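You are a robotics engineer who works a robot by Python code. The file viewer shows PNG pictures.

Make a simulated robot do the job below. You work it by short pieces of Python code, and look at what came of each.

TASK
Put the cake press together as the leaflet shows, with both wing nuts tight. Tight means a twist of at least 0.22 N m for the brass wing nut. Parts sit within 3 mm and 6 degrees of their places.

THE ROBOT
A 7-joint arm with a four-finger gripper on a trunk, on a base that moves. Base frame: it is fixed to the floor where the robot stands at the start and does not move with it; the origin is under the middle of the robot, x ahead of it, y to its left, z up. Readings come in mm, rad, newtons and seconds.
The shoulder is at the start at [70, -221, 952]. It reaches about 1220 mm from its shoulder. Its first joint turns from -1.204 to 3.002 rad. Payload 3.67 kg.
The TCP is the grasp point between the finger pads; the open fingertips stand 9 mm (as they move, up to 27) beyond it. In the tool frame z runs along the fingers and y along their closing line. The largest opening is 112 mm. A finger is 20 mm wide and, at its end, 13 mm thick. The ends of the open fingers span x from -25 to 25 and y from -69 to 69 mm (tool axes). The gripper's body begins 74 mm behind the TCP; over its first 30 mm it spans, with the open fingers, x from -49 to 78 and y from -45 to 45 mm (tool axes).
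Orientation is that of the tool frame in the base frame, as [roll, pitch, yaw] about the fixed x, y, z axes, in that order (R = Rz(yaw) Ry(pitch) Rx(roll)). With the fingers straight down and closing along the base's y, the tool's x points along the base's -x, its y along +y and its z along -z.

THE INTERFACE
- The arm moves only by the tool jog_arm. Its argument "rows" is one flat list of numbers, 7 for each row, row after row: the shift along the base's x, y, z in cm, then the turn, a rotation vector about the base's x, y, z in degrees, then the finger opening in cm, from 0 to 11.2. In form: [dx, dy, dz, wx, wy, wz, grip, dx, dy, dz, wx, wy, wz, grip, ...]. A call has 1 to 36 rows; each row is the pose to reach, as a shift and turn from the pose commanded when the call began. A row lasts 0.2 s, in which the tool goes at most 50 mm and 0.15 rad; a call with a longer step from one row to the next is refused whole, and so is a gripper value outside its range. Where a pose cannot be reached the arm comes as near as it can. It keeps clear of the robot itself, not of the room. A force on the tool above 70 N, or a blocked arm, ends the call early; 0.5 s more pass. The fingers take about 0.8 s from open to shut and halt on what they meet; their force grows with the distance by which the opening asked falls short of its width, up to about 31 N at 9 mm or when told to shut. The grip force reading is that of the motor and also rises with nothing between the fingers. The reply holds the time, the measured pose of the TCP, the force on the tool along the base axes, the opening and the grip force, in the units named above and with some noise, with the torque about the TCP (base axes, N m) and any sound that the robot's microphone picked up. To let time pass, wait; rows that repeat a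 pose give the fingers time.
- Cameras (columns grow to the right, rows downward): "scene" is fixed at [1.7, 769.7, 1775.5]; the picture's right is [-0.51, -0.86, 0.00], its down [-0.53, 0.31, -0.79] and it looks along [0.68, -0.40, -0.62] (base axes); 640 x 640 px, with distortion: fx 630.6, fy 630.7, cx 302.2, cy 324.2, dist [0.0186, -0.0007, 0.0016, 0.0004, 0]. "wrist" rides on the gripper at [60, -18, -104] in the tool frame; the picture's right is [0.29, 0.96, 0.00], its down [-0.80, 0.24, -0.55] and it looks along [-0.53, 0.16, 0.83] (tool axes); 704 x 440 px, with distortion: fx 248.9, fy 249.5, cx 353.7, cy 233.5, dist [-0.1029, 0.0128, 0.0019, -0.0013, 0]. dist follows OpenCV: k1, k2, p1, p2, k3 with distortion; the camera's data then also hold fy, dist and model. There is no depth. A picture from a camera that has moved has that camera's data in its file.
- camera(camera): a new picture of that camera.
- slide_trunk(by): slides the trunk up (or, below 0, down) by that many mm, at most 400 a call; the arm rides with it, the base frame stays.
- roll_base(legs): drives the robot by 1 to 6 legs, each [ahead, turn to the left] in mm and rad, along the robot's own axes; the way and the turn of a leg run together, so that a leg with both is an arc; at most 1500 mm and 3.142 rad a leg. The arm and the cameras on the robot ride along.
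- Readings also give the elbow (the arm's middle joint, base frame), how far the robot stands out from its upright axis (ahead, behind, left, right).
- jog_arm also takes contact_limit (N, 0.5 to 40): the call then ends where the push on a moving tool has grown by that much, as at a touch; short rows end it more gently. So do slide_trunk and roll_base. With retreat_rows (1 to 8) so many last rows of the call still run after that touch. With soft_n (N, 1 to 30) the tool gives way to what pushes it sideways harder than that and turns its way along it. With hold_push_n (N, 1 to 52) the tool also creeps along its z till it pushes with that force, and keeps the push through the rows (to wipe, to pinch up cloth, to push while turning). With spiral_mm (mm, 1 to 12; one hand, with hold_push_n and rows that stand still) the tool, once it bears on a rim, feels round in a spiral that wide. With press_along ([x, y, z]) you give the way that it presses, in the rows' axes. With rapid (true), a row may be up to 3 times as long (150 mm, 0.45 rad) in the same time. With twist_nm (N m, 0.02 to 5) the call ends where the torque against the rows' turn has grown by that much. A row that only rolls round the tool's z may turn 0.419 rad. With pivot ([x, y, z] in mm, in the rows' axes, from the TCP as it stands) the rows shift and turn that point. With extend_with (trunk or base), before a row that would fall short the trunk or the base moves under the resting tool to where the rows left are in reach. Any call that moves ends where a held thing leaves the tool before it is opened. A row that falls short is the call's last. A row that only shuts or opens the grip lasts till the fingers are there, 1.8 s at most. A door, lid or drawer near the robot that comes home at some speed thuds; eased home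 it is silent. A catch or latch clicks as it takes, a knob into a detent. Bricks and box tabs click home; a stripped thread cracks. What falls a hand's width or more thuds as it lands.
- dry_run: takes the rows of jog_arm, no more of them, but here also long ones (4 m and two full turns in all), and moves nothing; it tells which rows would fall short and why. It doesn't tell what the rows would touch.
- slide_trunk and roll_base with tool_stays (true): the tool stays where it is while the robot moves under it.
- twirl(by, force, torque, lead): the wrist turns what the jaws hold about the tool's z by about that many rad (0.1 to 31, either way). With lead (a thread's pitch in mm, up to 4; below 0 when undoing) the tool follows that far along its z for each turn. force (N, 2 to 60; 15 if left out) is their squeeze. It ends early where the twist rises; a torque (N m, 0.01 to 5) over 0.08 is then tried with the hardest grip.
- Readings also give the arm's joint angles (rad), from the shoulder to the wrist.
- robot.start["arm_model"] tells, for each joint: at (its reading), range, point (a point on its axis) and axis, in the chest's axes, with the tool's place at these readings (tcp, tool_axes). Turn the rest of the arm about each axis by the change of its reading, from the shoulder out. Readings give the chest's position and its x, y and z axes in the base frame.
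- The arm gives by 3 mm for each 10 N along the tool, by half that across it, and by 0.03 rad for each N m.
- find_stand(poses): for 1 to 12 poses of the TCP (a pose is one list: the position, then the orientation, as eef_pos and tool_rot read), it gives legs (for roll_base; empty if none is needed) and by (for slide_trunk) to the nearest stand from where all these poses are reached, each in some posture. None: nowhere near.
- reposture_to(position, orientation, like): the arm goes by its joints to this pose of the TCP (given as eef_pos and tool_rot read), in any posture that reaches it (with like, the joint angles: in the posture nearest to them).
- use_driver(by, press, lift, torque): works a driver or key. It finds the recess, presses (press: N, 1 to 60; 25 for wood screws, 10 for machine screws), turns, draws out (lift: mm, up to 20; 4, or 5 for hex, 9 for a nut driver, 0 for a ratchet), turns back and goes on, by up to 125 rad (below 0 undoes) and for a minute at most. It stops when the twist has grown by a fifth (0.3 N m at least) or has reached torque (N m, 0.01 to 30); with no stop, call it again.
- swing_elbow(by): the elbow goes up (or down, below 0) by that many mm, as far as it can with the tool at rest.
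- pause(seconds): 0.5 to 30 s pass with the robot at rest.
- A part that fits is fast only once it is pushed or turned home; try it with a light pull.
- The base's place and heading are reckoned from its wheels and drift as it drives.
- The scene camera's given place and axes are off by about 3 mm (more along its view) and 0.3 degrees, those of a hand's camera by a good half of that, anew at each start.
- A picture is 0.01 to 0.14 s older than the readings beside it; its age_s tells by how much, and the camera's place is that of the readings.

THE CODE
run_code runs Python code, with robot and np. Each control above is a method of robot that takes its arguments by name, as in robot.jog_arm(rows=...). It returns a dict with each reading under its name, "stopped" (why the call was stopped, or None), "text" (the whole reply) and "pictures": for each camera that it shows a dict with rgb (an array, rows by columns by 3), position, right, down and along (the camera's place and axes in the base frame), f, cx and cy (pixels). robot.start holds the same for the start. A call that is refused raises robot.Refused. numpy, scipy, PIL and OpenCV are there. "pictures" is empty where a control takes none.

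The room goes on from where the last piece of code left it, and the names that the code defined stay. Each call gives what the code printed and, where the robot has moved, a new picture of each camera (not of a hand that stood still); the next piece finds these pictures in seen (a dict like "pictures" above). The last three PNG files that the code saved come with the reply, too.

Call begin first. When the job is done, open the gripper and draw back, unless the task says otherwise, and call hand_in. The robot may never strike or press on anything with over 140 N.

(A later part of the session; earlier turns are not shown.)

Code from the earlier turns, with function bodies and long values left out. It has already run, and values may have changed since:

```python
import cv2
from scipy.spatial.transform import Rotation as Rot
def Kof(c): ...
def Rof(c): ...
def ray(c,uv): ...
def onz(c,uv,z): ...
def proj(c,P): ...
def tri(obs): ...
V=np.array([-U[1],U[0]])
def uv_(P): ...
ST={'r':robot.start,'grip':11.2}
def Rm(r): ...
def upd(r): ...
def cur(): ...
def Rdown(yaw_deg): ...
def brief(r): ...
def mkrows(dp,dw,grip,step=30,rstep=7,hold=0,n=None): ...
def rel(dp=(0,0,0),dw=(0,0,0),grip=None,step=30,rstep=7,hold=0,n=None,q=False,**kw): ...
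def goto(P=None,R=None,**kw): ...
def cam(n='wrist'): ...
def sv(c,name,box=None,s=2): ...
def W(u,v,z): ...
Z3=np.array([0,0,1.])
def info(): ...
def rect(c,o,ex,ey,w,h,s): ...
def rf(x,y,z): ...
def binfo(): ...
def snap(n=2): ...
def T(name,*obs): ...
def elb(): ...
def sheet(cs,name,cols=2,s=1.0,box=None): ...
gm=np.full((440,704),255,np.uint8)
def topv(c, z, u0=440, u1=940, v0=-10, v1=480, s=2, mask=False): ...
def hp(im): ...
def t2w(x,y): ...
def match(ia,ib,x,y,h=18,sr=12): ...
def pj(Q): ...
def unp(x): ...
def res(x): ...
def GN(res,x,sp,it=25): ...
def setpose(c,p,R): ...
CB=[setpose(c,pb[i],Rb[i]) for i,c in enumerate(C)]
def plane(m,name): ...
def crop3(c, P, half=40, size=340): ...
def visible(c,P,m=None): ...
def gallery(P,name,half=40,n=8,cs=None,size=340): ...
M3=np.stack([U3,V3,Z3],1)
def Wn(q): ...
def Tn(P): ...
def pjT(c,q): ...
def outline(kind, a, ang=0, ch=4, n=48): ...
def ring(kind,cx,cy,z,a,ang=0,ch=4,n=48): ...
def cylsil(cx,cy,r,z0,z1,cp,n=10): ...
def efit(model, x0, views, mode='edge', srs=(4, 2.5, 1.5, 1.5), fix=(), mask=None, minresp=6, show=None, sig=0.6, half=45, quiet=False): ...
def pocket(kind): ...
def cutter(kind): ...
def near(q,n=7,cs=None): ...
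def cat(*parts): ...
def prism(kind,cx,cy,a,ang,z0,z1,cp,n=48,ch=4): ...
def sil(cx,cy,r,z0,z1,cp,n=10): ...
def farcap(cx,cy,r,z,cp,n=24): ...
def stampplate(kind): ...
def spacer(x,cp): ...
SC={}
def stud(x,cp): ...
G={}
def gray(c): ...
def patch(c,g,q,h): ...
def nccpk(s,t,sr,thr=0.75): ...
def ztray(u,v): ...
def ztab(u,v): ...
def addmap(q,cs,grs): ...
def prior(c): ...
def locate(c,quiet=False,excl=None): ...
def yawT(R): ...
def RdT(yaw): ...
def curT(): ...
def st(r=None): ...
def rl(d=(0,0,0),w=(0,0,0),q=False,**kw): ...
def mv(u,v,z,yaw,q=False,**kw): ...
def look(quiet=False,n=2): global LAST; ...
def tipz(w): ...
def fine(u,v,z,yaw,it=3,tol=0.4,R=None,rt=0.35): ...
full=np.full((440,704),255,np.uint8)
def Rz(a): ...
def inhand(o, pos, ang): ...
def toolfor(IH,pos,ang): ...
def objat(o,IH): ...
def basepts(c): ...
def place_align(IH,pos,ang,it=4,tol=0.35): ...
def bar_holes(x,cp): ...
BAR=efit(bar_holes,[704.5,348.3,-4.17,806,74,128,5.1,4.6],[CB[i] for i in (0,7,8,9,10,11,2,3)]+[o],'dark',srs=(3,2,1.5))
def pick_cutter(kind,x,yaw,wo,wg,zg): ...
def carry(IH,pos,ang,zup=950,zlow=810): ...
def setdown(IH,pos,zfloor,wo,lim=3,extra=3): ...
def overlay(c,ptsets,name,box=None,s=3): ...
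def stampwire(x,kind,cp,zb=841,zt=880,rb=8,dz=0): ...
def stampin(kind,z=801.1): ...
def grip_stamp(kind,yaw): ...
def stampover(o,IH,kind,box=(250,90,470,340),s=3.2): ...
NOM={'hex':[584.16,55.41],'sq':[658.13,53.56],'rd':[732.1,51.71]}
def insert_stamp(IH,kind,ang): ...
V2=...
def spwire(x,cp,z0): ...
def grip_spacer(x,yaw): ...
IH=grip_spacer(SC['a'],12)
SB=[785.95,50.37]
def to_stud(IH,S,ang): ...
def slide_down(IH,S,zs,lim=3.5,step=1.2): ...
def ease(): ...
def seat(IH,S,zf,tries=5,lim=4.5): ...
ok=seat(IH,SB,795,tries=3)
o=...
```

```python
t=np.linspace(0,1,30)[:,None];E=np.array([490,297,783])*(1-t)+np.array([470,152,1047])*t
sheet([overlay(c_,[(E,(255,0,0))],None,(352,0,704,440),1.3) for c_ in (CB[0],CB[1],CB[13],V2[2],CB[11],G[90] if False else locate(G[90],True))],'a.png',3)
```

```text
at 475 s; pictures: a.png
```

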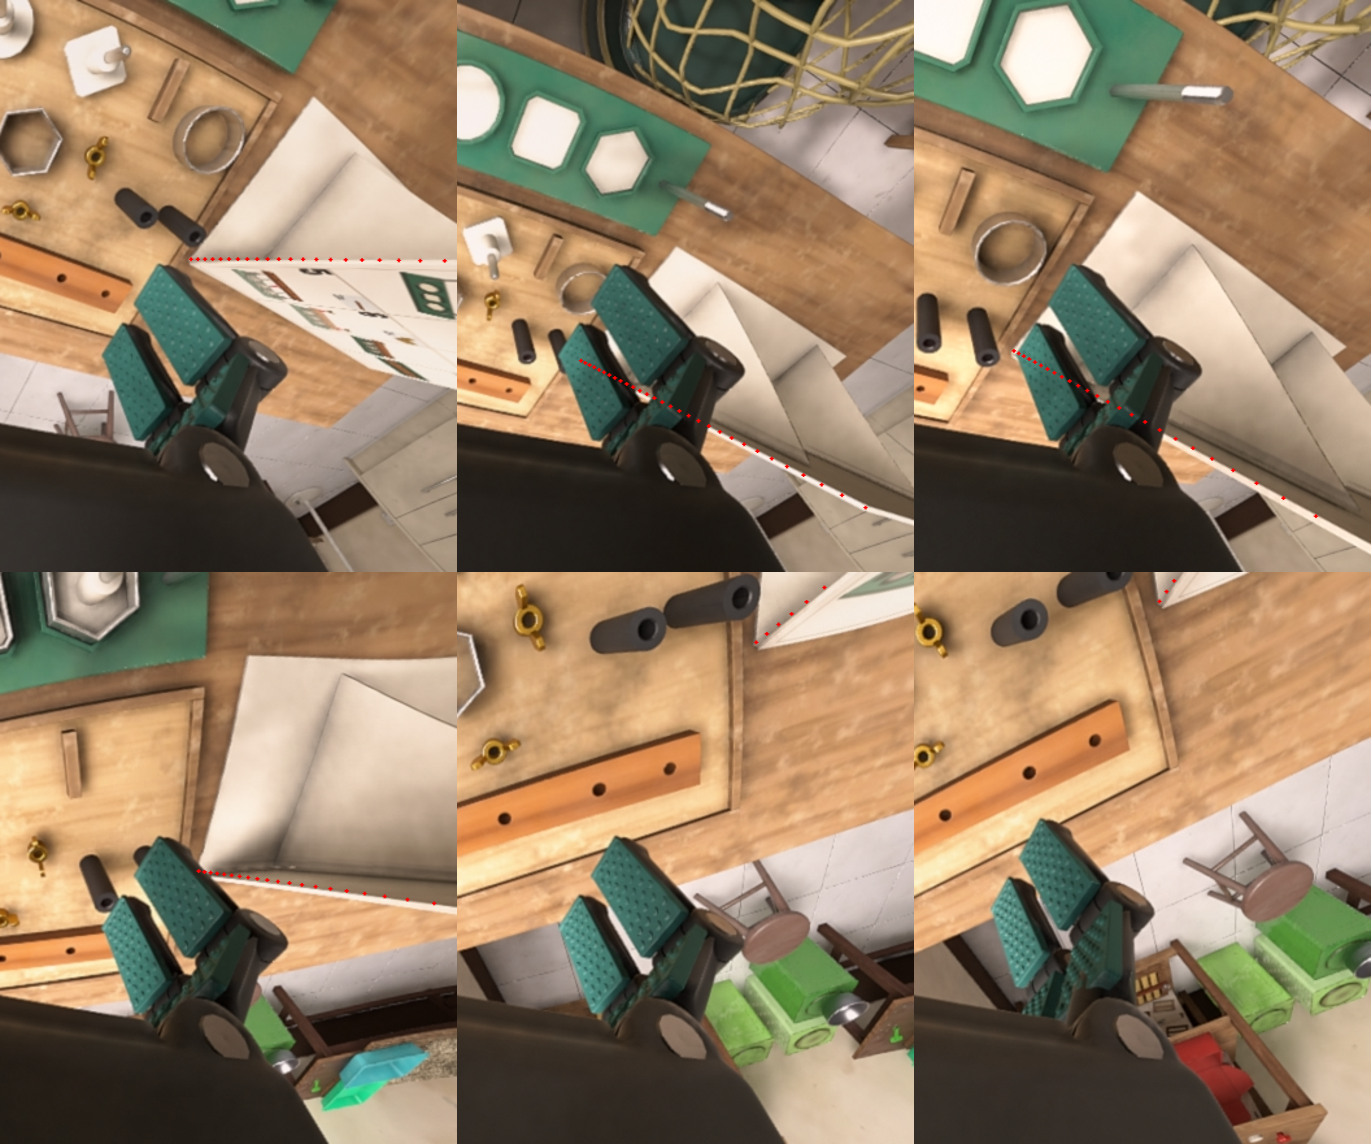

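```python
mv(620,240,950,92,step=25)
IH=grip_spacer(SC['b'],92);print(IH)
```

```text
t 478.2 T [620.38 237.95 949.  ] yaw 92.0 tilt [ 4.73 -3.84] F [-0.53  0.3  -0.3 ] Tq [-0.01  0.03  0.  ] w 30.0 gf 0.0 elb 779 q7 0.524 stop None
  err [ 1.59 -2.47 -6.15] deg [-0.16 -0.29  0.11]
  err [ 1.1  -0.5  -0.39] deg [-0.13 -0.26  0.1 ]
  err [-0.32  0.08  0.18] deg [-0.13 -0.27  0.1 ]
  err [-0.78  0.04  0.56] deg [-0.12 -0.27  0.1 ]
  err [ 0.46 -0.25 -0.31] deg [-0.13 -0.27  0.1 ]
t 490.9 T [549.88 258.05 847.4 ] yaw 92.0 tilt [-5.73  3.8 ] F [0.21 0.14 0.3 ] Tq [-0.04 -0.03  0.01] w 16.7 gf 15.3 elb 715 q7 0.698 stop None
loc n 181 med 0.16 corr [-0.18  0.55 -0.17 -1.17 -0.55 -0.79] | TCP [549.95 258.92 846.74] yaw 91.90 tilt mrad [-5.57  2.04]
t 493.4 T [550.81 258.25 863.8 ] yaw 92.0 tilt [-5.73  3.8 ] F [-0.61 -1.37 -0.6 ] Tq [-0.01 -0.01  0.02] w 16.7 gf 16.1 elb 718 q7 0.681 stop None
loc n 221 med 0.14 corr [-0.11 -0.02 -0.01 -1.77  0.36 -1.17] | TCP [550.73 257.94 862.72] yaw 91.89 tilt mrad [-5.61  2.18]
(array([ 0.05,  0.1 , 54.24]), array([[ 0.03, -1.  ,  0.  ],
       [-1.  , -0.03,  0.  ],
       [ 0.  ,  0.  , -1.  ]]))
at 494 s; pictures: scene, wrist, a.png
```

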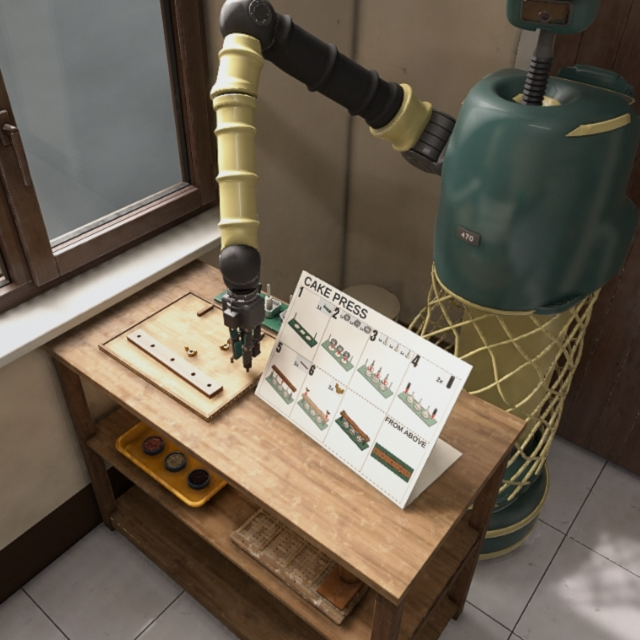

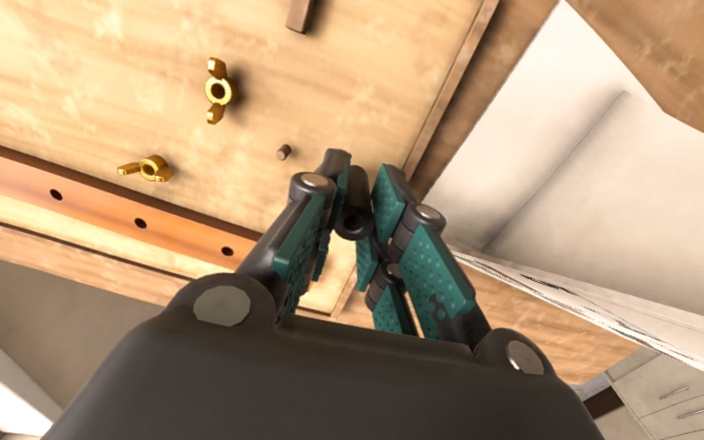

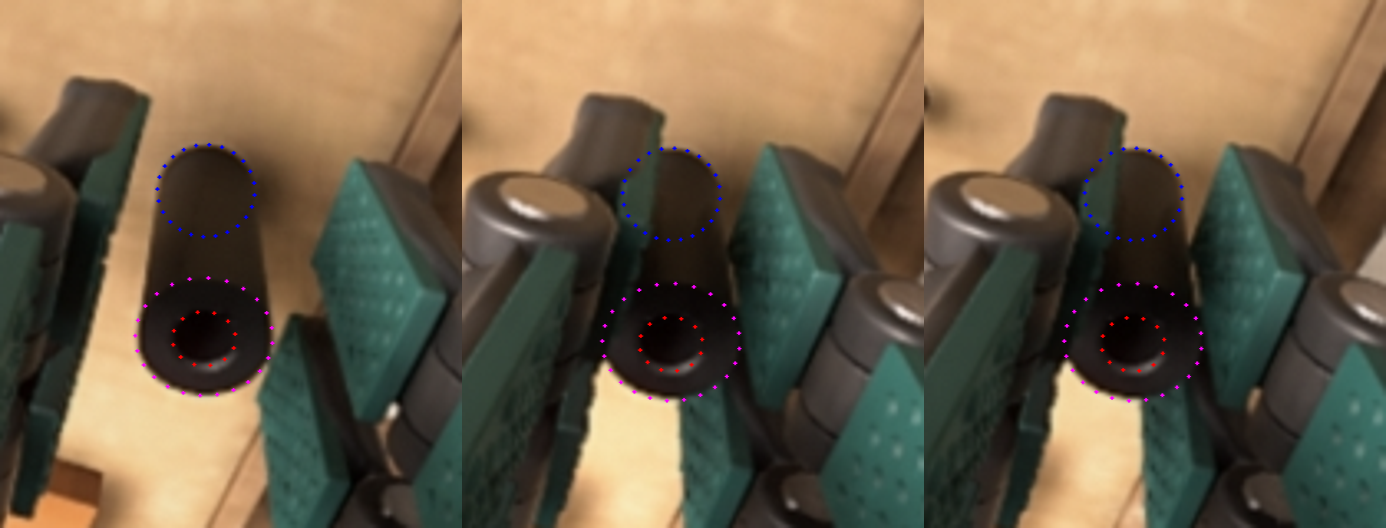

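```python
rl((0,0,35),step=4,q=True)
mv(620,240,950,92,step=15,q=True)
mv(620,150,985,50,step=20,q=True)
mv(600,57,985,15,step=20,q=True)
SA=[530.2,56.76]
o=to_stud(IH,SA,-77);st()
```

```text
obj err [ 0.23 -0.79 -7.55] deg [-0.14  0.03  0.32]
  obj err [-0.65 -0.16  0.07] deg [-0.13 -0.    0.31]
  obj err [-0.63 -0.24 -9.97] deg [-0.12  0.    0.3 ]
  obj err [ 0.51  0.04 -1.57] deg [-0.14 -0.01  0.3 ]
  obj err [ 0.23 -0.06 -0.29] deg [-0.14  0.02  0.31]
t 509.4 T [530.32  56.74 949.6 ] yaw 14.5 tilt [-0.65  2.51] F [-0.1   0.39 -0.25] Tq [ 0.02 -0.05 -0.03] w 16.7 gf 15.8 elb 574 q7 1.778 stop None
at 509 s; pictures: scene, wrist, a.png
```

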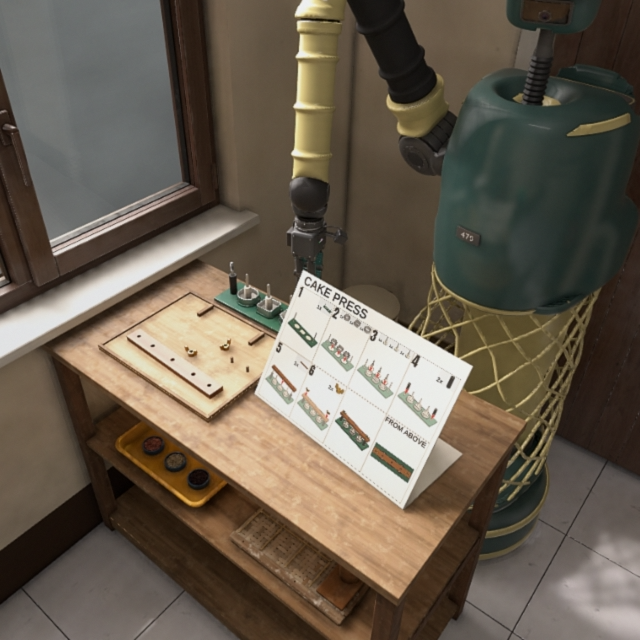

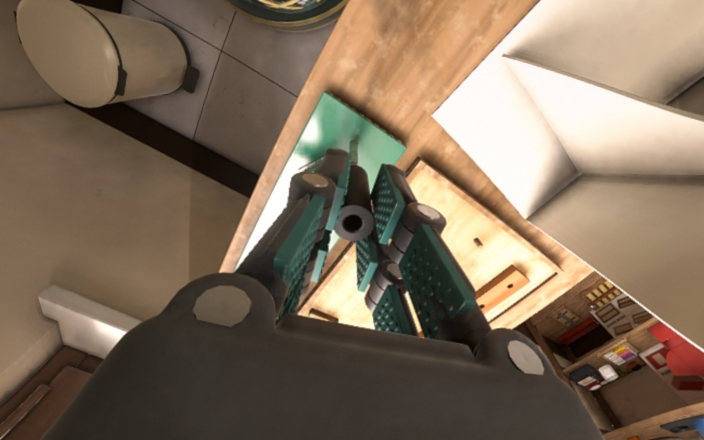

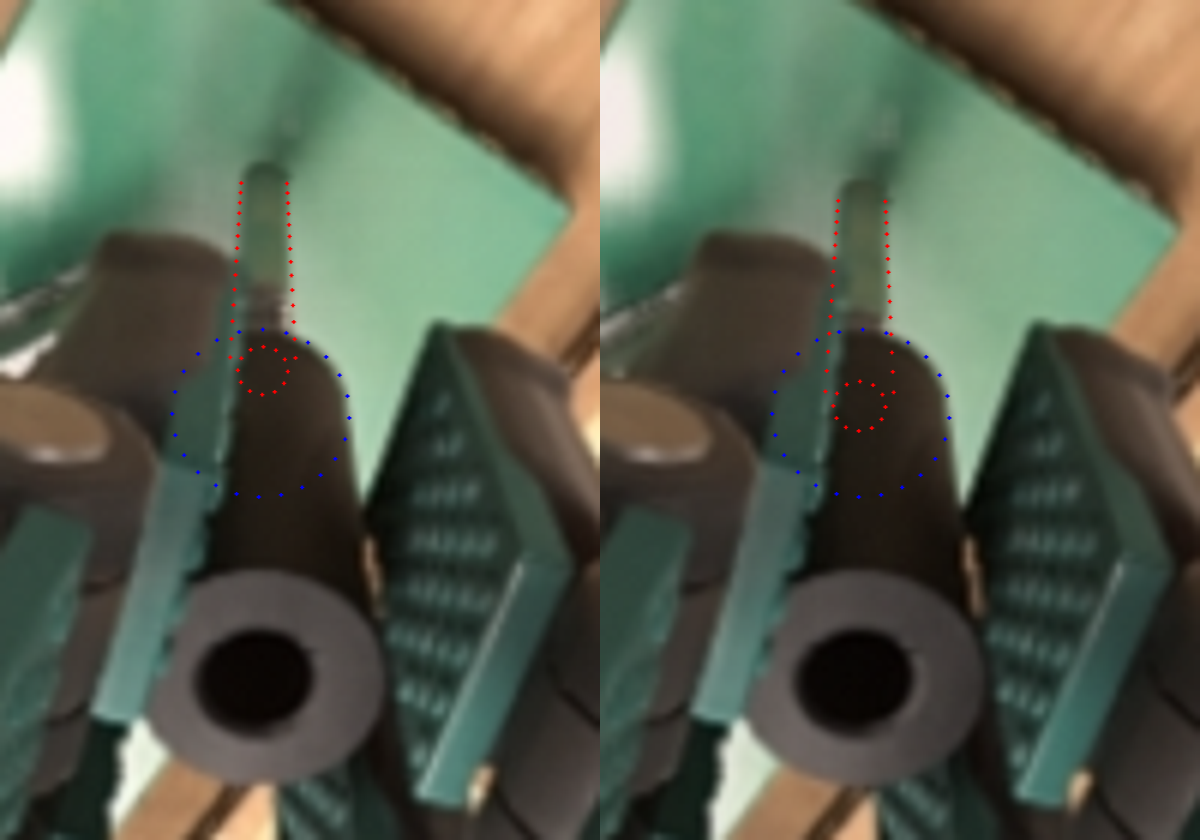

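```python
ok=slide_down(IH,SA,[885]);print(ok)
if ok:
    slide_down(IH,SA,[868,848,828,810],lim=4.5)
    ok=seat(IH,SA,795,tries=5);print(ok)
if ok:
    ease();rl(grip=30,n=1,hold=1,q=True);rl((0,0,30),step=3,q=True);o=look()
    overlay(o,spwire(SA,None,795),'a.png',(290,120,430,280),5)
    rl((0,0,60),step=8,q=True)
```

```text
obj [530.57  56.69 884.1 ] -77.32 [-0.22 -2.05] F [ 0.11  0.11 -0.26]
True
 obj [529.88  56.12 868.4 ] -77.32 [-0.66 -2.2 ] F [0.24 0.52 0.12]
 obj [530.46  56.68 848.  ] -77.32 [-0.04 -1.74] F [-0.09  0.07 -0.23]
 obj [530.52  56.51 827.62] -77.31 [-0.   -2.14] F [0.06 0.11 0.23]
 obj [529.78  56.71 810.76] -77.31 [-0.36 -1.68] F [ 1.72  0.43 -0.1 ]
t 533.4 T [530.63  57.58 850.4 ] yaw 14.5 tilt [-1.62  2.26] F [-0.9   0.44  1.8 ] Tq [0.   0.03 0.01] w 16.7 gf 15.2 elb 511 q7 1.777 stop stopped in row 19: the force on the tool changed by as much as was asked; the commanded pose now lies on the row's line, as far along as the tool got
    stopped in row 19: the force on the tool changed by as much as was asked; the commanded pose now lies on the row's line, as far along as the tool got
 obj [530.06  56.86 795.45] -77.31 [-0.42 -2.64] F [-0.03  0.12  0.81]
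True
loc n 92 med 0.20 corr [-0.09 -0.98  0.02  0.05 -0.35  0.64] | TCP [530.18  57.33 880.  ] yaw 14.59 tilt mrad [-0.39  2.12]
at 540 s; pictures: scene, wrist, a.png
```

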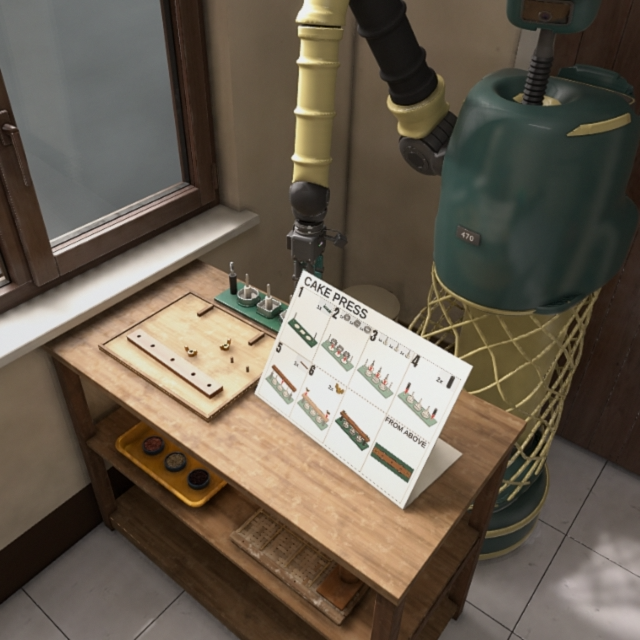

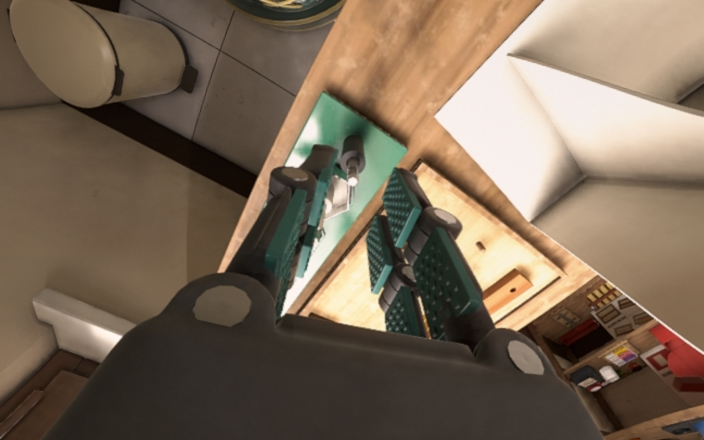

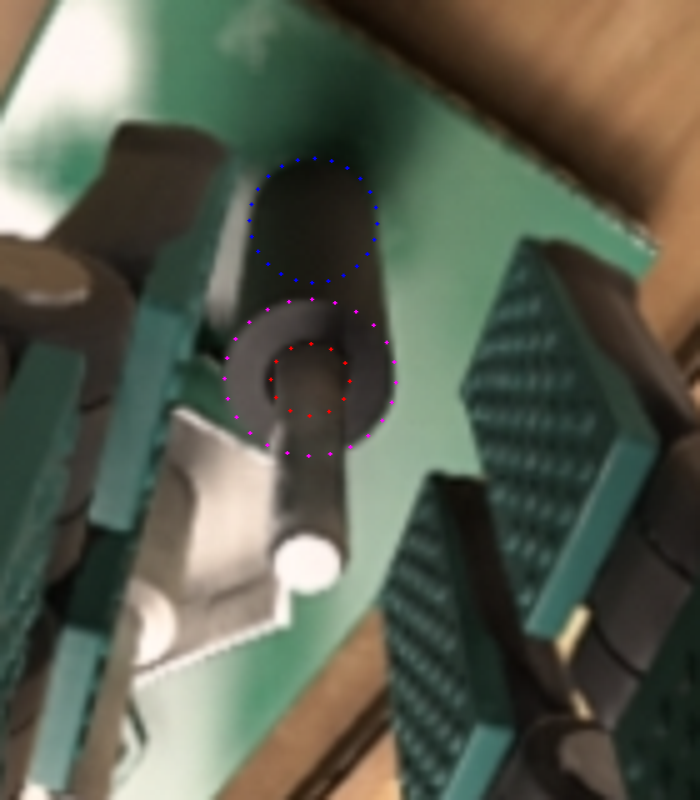

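```python
V3=[]
for u,v,z,yaw in [(590,57,935,0),(650,55,935,0),(720,55,935,0),(780,52,935,0),(740,70,935,70),(640,70,935,80)]:
    mv(u,v,z,yaw,grip=100,step=20,q=True);V3.append(look(True))
V3d=np.r_[V,0]
def tipm(r):
    return lambda x,cp:(lambda PN:(PN[0],PN[1],None,np.ones(16,bool)))(ring('rd',x[0],x[1],x[2],x[3],n=16))
def rodm(x,cp): return cat(sil(x[0],x[1],x[2],846,872,cp,14),sil(x[0],x[1],9,820,837,cp,6))
ims=[]
for k,S,zt,r_ in [('A',SA,892,3),('hex',NOM['hex'],879.2,1.8),('sq',NOM['sq'],879.2,1.8),('rd',NOM['rd'],879.2,1.8),('B',SB,892,3)]:
    vs=near(S+[zt],4,V3)
    row=[]
    for c_ in vs:
        im=topv(c_,zt,S[0]-8,S[0]+8,S[1]-8,S[1]+8,16).copy()
        cv2.circle(im,(128,128),int(r_*16),(255,0,0),1,cv2.LINE_AA);cv2.drawMarker(im,(128,128),(255,0,0),cv2.MARKER_CROSS,10);row.append(im)
    while len(row)<4: row.append(np.zeros_like(im))
    ims+=row
sheet(ims,'a.png',4)
```

```text
Traceback (most recent call last):
  File "code65", line 14, in <module>
    im=topv(c_,zt,S[0]-8,S[0]+8,S[1]-8,S[1]+8,16).copy()
       ~~~~^^^^^^^^^^^^^^^^^^^^^^^^^^^^^^^^^^^^^^
  File "code22", line 12, in topv
    return rect(c,o,U3,-V3,u1-u0,v1-v0,s)
                       ^^^
TypeError: bad operand type for unary -: 'list'
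at 552 s; pictures: scene, wrist
```

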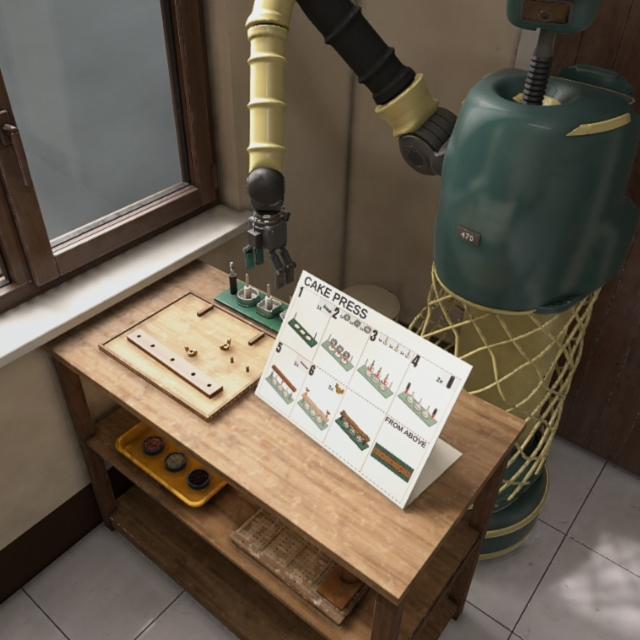

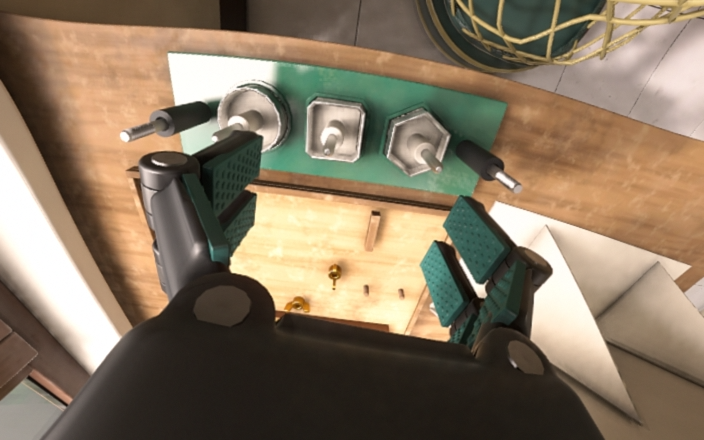

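```python
VW=V3;V3=np.r_[V,0]
ims=[]
for k,S,zt_,r_ in [('A',SA,892,3),('hex',NOM['hex'],879.2,1.8),('sq',NOM['sq'],879.2,1.8),('rd',NOM['rd'],879.2,1.8),('B',SB,892,3)]:
    vs=near(S+[zt_],4,VW)
    row=[]
    for c_ in vs:
        im=topv(c_,zt_,S[0]-8,S[0]+8,S[1]-8,S[1]+8,16).copy()
        cv2.circle(im,(128,128),int(r_*16),(255,0,0),1,cv2.LINE_AA);cv2.drawMarker(im,(128,128),(255,0,0),cv2.MARKER_CROSS,10);row.append(im)
    while len(row)<4: row.append(np.zeros_like(im))
    ims+=row
sheet(ims,'a.png',4);print(SA,NOM,SB)
```

```text
[530.2, 56.76] {'hex': [584.16, 55.41], 'sq': [658.25, 53.5], 'rd': [732.2, 51.7]} [785.95, 50.37]
at 552 s; pictures: a.png
```

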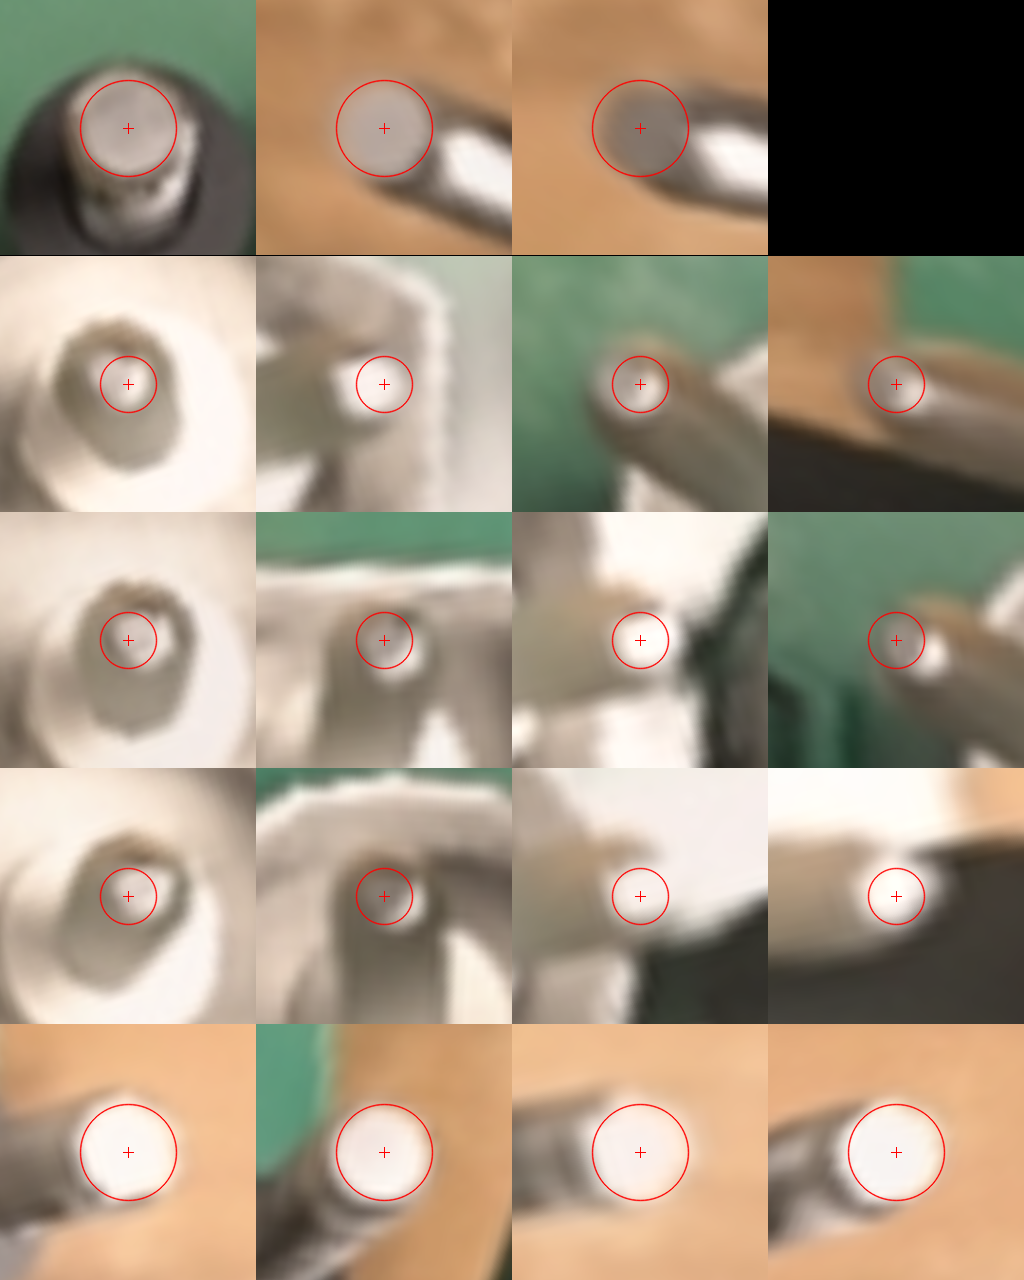

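```python
VN=[]
for u,v,z,yaw in [(680,200,935,60),(690,260,880,30),(720,300,870,0),(705,345,870,-4.2)]:
    mv(u,v,z,yaw,grip=100,step=20,q=True);VN.append(look(True))
def hub(x,cp):
    P,N=ring('rd',x[0],x[1],x[2],x[3],n=20);return P,N,None,np.ones(20,bool)
sh=[]
NA=efit(hub,[645,233,802.5,4.2],near([645,233,802],8,CB+VN),'dark',srs=(4,3,2,1.5),show=sh);sh=sh[:4]
NB=efit(hub,[692,300,802.5,4.2],near([692,300,802],8,CB+VN),'dark',srs=(4,3,2,1.5),show=sh)
sheet(sh[:8],'a.png',4)
ims=[]
for N_ in (NA,NB):
    for z in (803,812):
        ims+= [topv(c_,z,N_[0]-24,N_[0]+24,N_[1]-24,N_[1]+24,7) for c_ in near([N_[0],N_[1],802],4,CB+VN)]
sheet(ims,'b.png',4)
```

```text
fit [645.79 231.05 803.09   4.39] n 160 sd 0.30 err [0.08 0.09 0.25 0.05]
fit [694.03 297.86 803.16   4.26] n 158 sd 0.31 err [0.1  0.11 0.33 0.07]
at 559 s; pictures: scene, wrist, a.png, b.png
```

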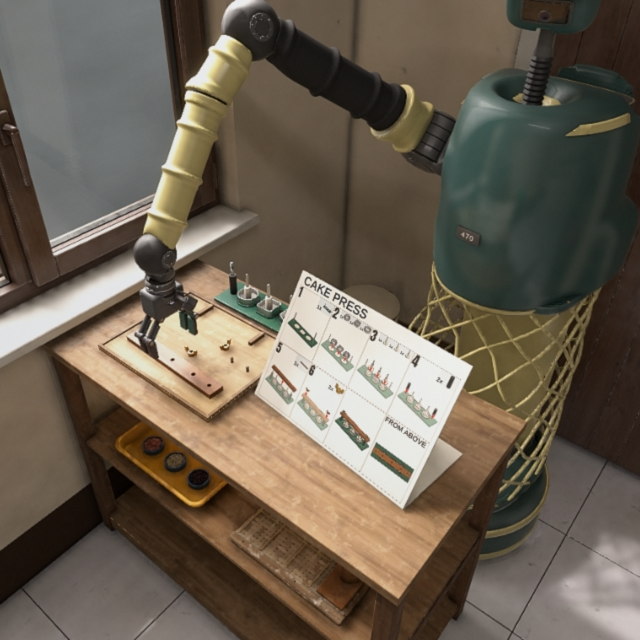

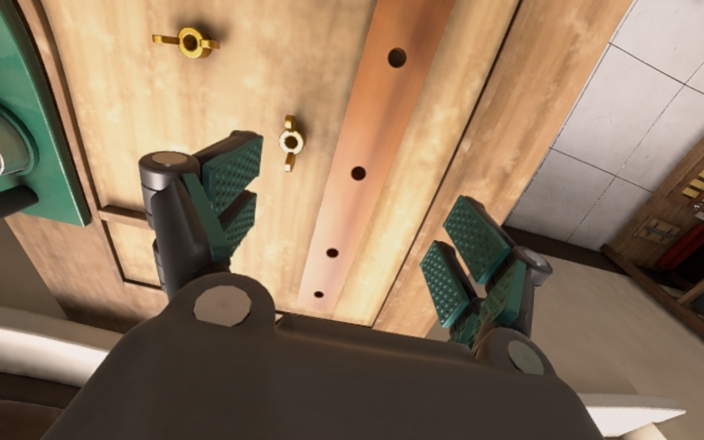

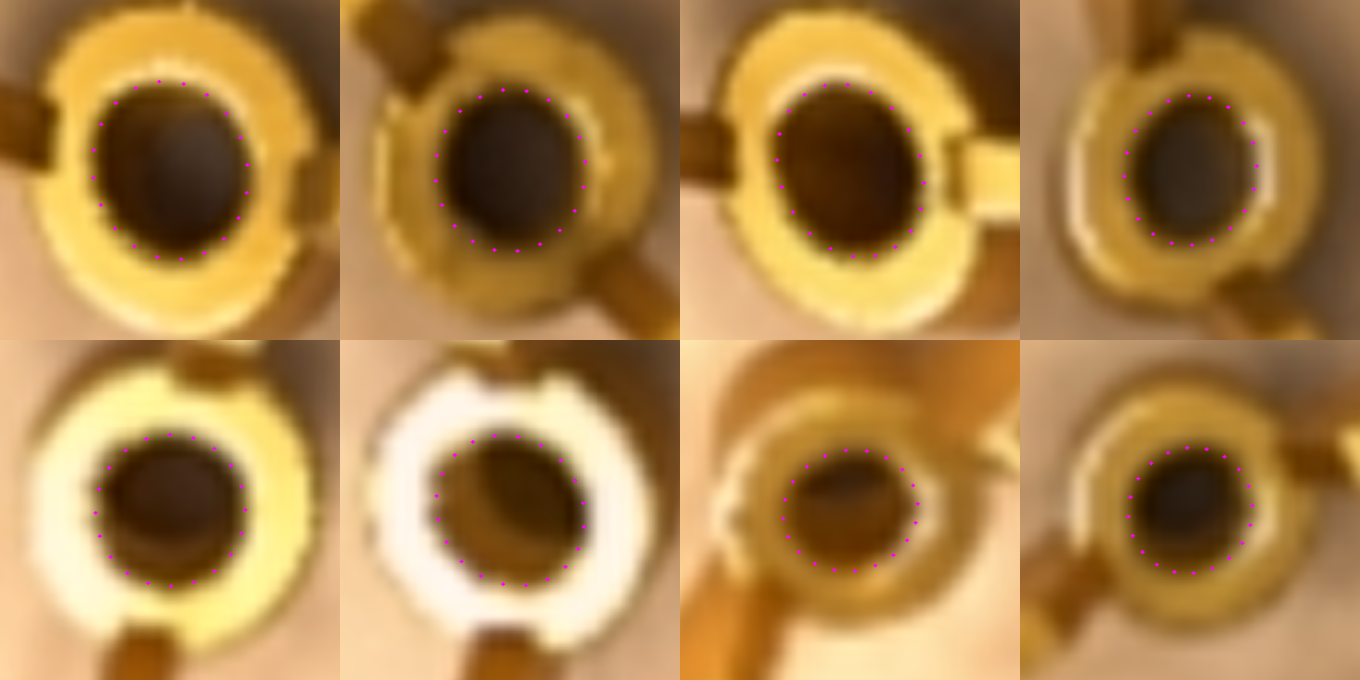

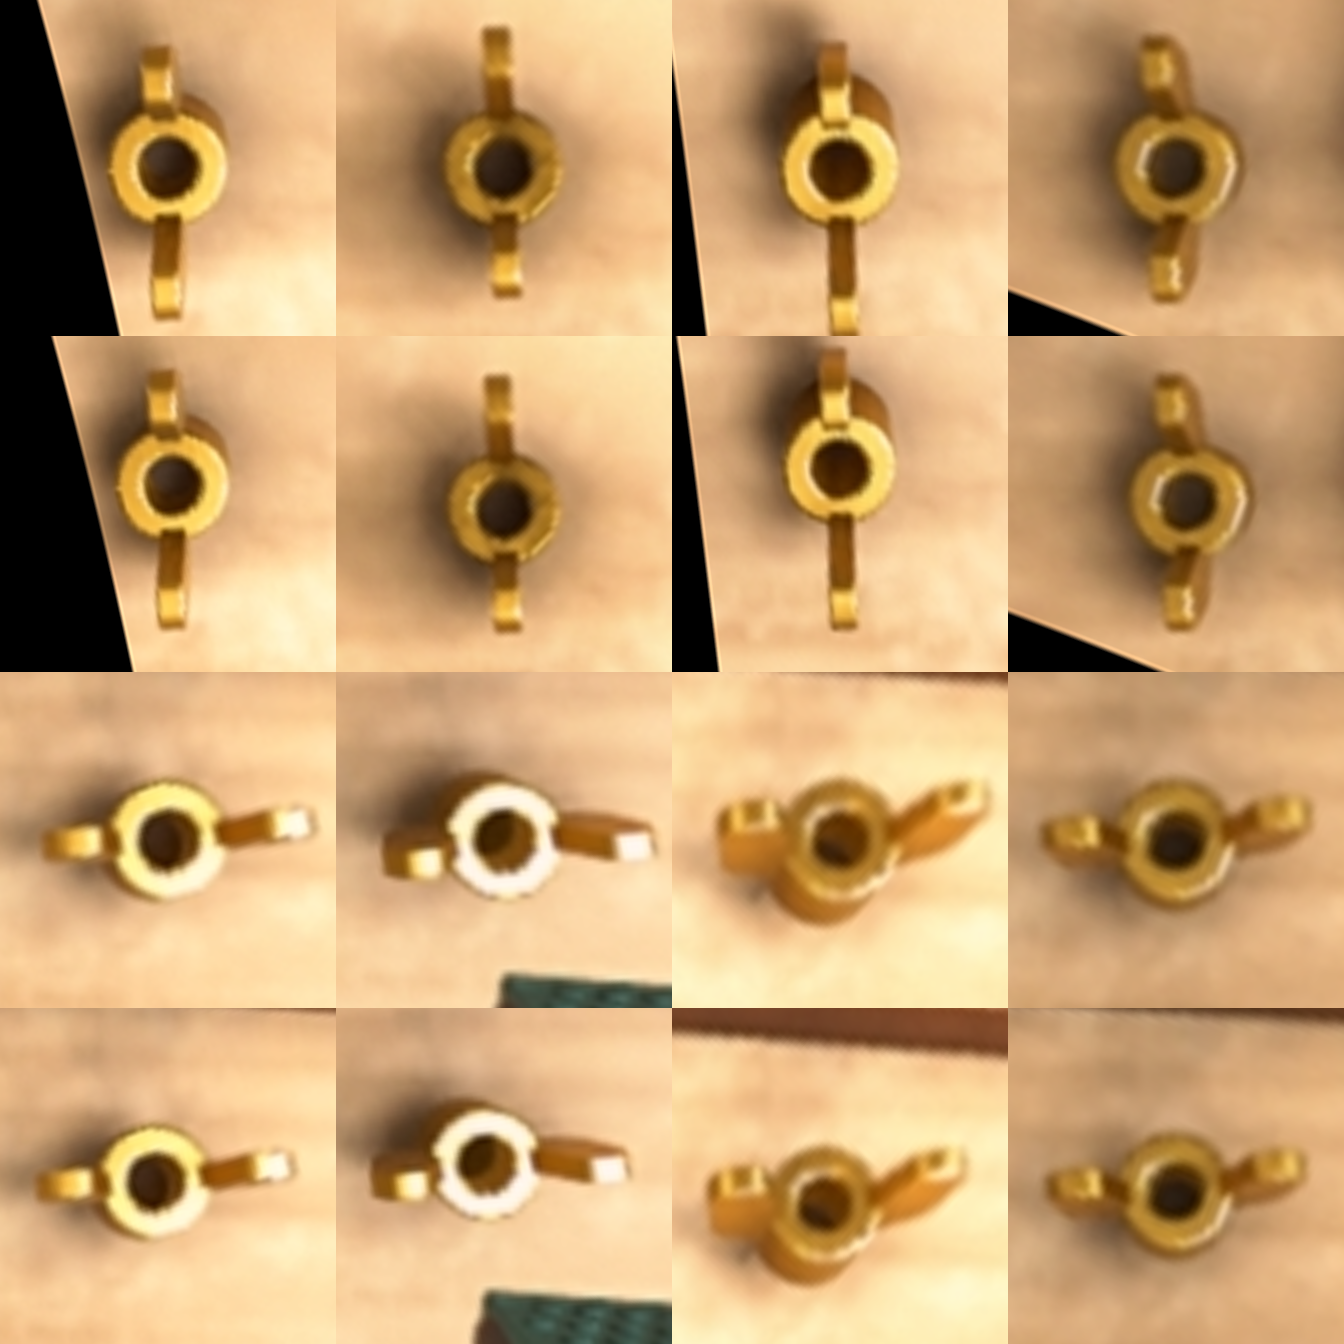

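```python
rl(grip=48,n=1,q=True)
mv(BAR[0],BAR[1],842,BAR[2],step=6,q=True)
o=fine(BAR[0],BAR[1],838,BAR[2],it=3,tol=0.5,rt=0.25)
r=rl((0,0,819-o['T'][2]),step=1.5,contact_limit=3)
o0=look()
if not r['stopped']:
    rl(grip=42,n=1,q=True);rl(grip=28,n=1,hold=1)
    o1=look();sh=[]
    def bar3(x,cp):
        P,N,Tg,ok=bar_holes(x,cp);ok=ok.copy();ok[:16]=False;ok[64:]=False;return P,N,Tg,ok
    xb=efit(bar_holes,BAR,[o1],'dark',srs=(3,2,1.5),fix=(3,4,5,6,7),mask=full,show=sh)
    overlay(o1,[(bar_holes(xb,None)[0],(255,0,255))],'a.png',(200,0,520,340),3.5)
```

```text
err [-0.35 -0.89 -2.94] deg [-0.35  0.04  0.29]
  err [-0.78 -0.39 -0.91] deg [-0.1   0.16 -0.04]
  err [ 0.35 -0.45 -0.61] deg [-0.09  0.16 -0.04]
t 567.1 T [704.07 346.88 818.6 ] yaw -4.2 tilt [2.02 0.26] F [-0.36 -1.25 -0.4 ] Tq [ 0.01  0.05 -0.03] w 48.3 gf 0.0 elb 690 q7 1.663 stop None
loc n 204 med 0.15 corr [0.34 0.21 0.04 0.18 0.5  0.56] | TCP [703.8  347.59 817.83] yaw -4.12 tilt mrad [3.   1.99]
t 568.9 T [703.16 347.   818.6 ] yaw -4.0 tilt [2.32 4.44] F [ 0.19 -0.05  0.57] Tq [ 0.04 -0.35 -0.02] w 40.2 gf 30.6 elb 690 q7 1.662 stop None
loc n 211 med 0.15 corr [ 0.3   0.26  0.09 -0.53  0.29 -0.72] | TCP [703.95 347.43 818.27] yaw -4.10 tilt mrad [2.38 2.3 ]
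fit [704.42 347.52  -4.11 806.36  74.03 128.02   5.     4.48] n 47 sd 0.36 err [0.2  0.15 0.12]
at 569 s; pictures: scene, wrist, a.png
```

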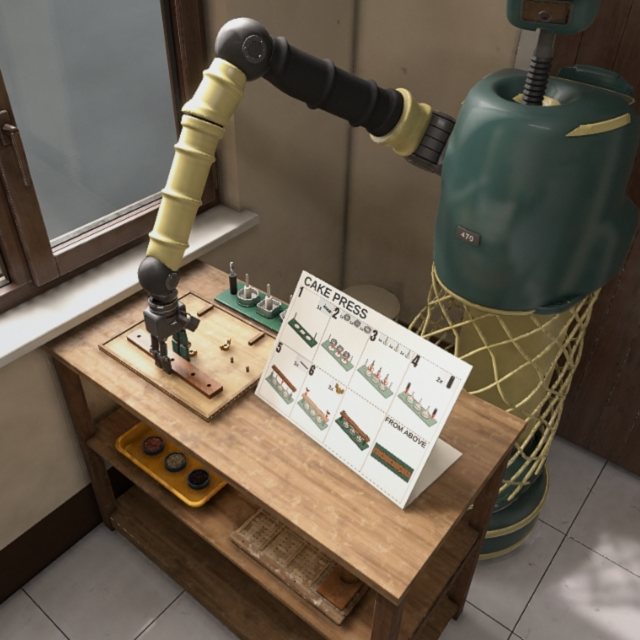

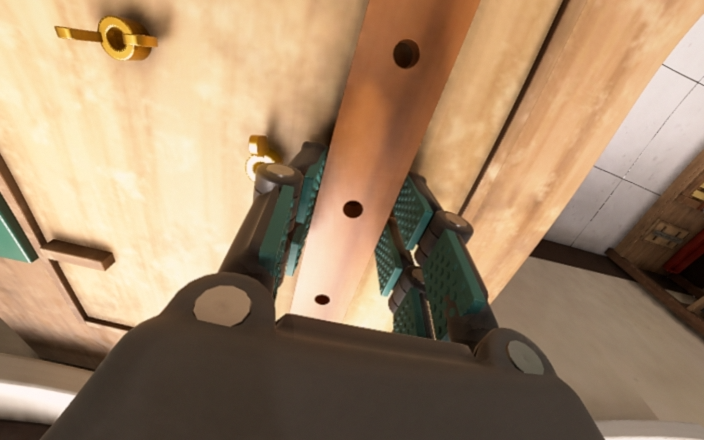

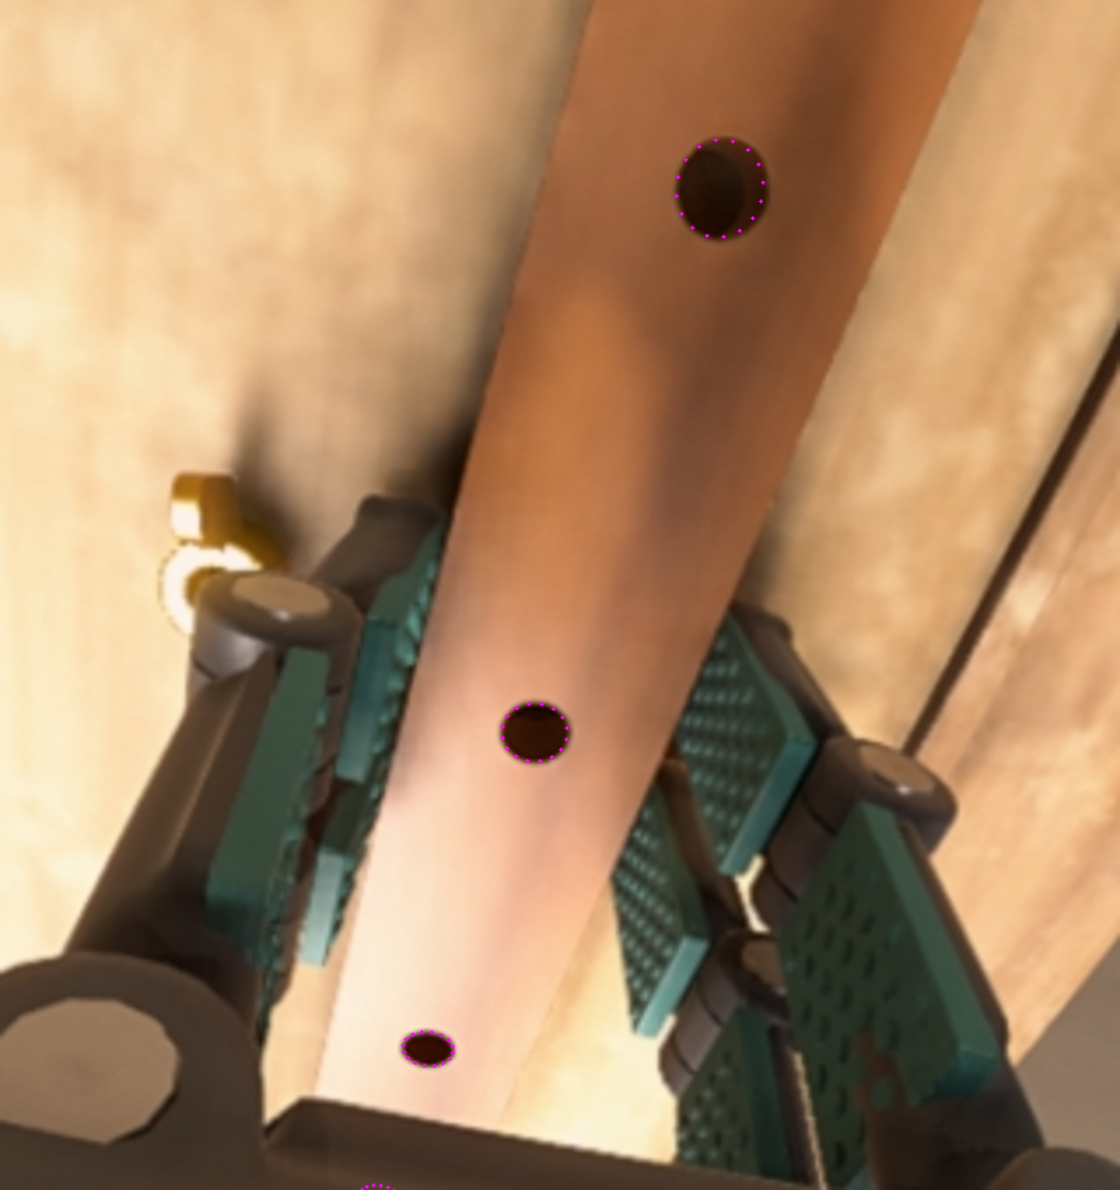

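```python
xb=efit(bar_holes,xb,[o1],'dark',srs=(2,1.5),fix=(3,4,5,7),mask=gm)
IH=inhand(o1,[xb[0],xb[1],xb[3]-14],xb[2]);print(IH[0])
rl((0,0,15),step=2);o2=look()
def barcheck(o):
    pp,aa,tt=objat(o,IH);R=o['RT']@IH[1]
    def m(x,cp):
        RR=Rot.from_rotvec([0,x[4]/1000,np.radians(x[3])]).as_matrix();L=[]
        for s in (-74,0,74):
            P,N=ring('rd',s,0,0,x[5],n=20);P=(P@RR.T+x[:3]+[0,0,14])@R.T+pp;N=N@R.T;L.append((P,N,np.cross(Z3,N),np.ones(20,bool)))
        return cat(*L)
    return efit(m,[0,0,0,0,0,5.1],[o],'dark',srs=(2.5,1.5,1.5),fix=(2,),mask=full)
barcheck(o1);barcheck(o2)
rl((0,0,125),step=10,q=True)
BC=[658.15,53.56];BAng=-1.43
p_,R_=toolfor(IH,BC+[912],BAng);print(p_,yawT(R_))
mv(690,200,960,-3,step=15,q=True)
mv(p_[0],p_[1],960,yawT(R_),step=12,q=True)
mv(p_[0],p_[1],p_[2],yawT(R_),step=4)
o=look();print(objat(o,IH));barcheck(o)
```

```text
fit [704.42 347.66  -4.25 806.36  74.03 128.02   5.25   4.48] n 48 sd 0.14 err [0.04 0.04 0.05 0.03]
[-0.39  0.19 25.92]
t 571.3 T [705.08 347.57 832.9 ] yaw -4.1 tilt [2.25 3.44] F [ 0.8   0.13 -0.8 ] Tq [-0.03  0.02 -0.01] w 40.2 gf 30.4 elb 693 q7 1.672 stop None
loc n 204 med 0.14 corr [ 0.04 -0.01  0.07  0.34  0.38 -0.77] | TCP [705.22 347.22 832.49] yaw -4.12 tilt mrad [2.03 1.69]
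fit [-0.04 -0.    0.   -0.01 -0.78  5.26] n 60 sd 0.22 err [0.07 0.07 0.07 2.38 0.04]
fit [-0.03 -0.02  0.   -0.03  0.23  5.28] n 59 sd 0.23 err [0.07 0.08 0.09 2.66 0.05]
[657.7   53.31 937.91] -1.2846298089766195
t 582.2 T [656.83  53.12 936.2 ] yaw -1.1 tilt [1.01 0.57] F [-0.    0.85 -1.6 ] Tq [ 0.    0.01 -0.01] w 40.2 gf 30.9 elb 655 q7 1.717 stop None
loc n 119 med 0.11 corr [ 0.12  0.16  0.69  0.01  0.61 -0.24] | TCP [657.66  52.44 936.38] yaw -1.13 tilt mrad [-0.01  1.07]
(array([658.06,  52.66, 910.46]), np.float64(-1.2786355687711606), array([2.27, 1.35]))
fit [ 0.06  0.06  0.   -0.18  0.59  5.28] n 48 sd 0.23 err [0.12 0.09 0.08 2.83 0.07]
at 583 s; pictures: scene, wrist
```

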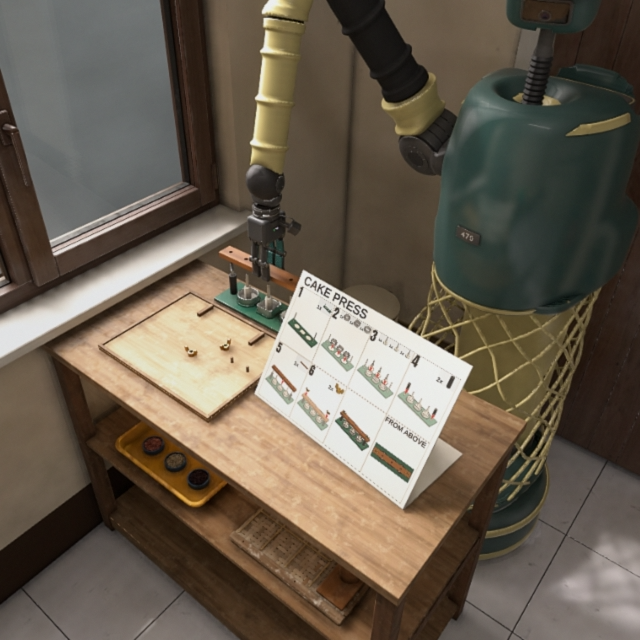

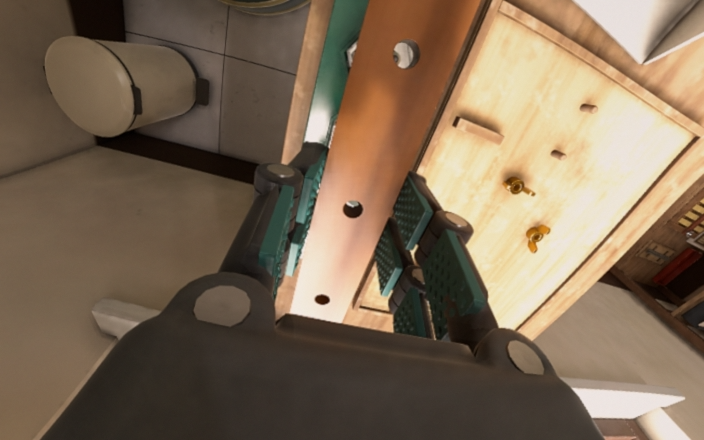

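```python
def align_bar(z,it=6,tol=0.3):
    for i in range(it+1):
        o=look(True);pp,aa,tt=objat(o,IH);d=np.array(BC+[z])-pp;da=BAng-0.05-aa
        print('  bar err',d,'yaw %.2f'%da,'tilt',tt)
        if i==it or (np.abs(d[:2]).max()<tol and abs(d[2])<1 and abs(da)<0.13): break
        rl(d*np.where(np.abs(d)>1.2,0.9,0.65),(0,0,da*0.8 if abs(da)>0.1 else 0),q=True,step=2,rstep=0.5)
    return o
o=align_bar(896)
```

```text
bar err [  0.08   0.97 -14.45] yaw -0.21 tilt [2.   1.17]
  bar err [ 0.31  1.36 -1.54] yaw -0.21 tilt [2.2  1.36]
  bar err [-0.51 -0.01  0.09] yaw -0.22 tilt [2.25 1.39]
  bar err [-0.03 -0.29  0.3 ] yaw 0.28 tilt [2.92 1.54]
  bar err [ 0.2   0.12 -0.76] yaw -0.22 tilt [2.94 1.58]
  bar err [-0.3   0.08 -0.12] yaw 0.29 tilt [3.78 1.65]
  bar err [ 0.27 -0.18  0.04] yaw -0.22 tilt [4.51 2.1 ]
at 591 s; pictures: scene, wrist
```

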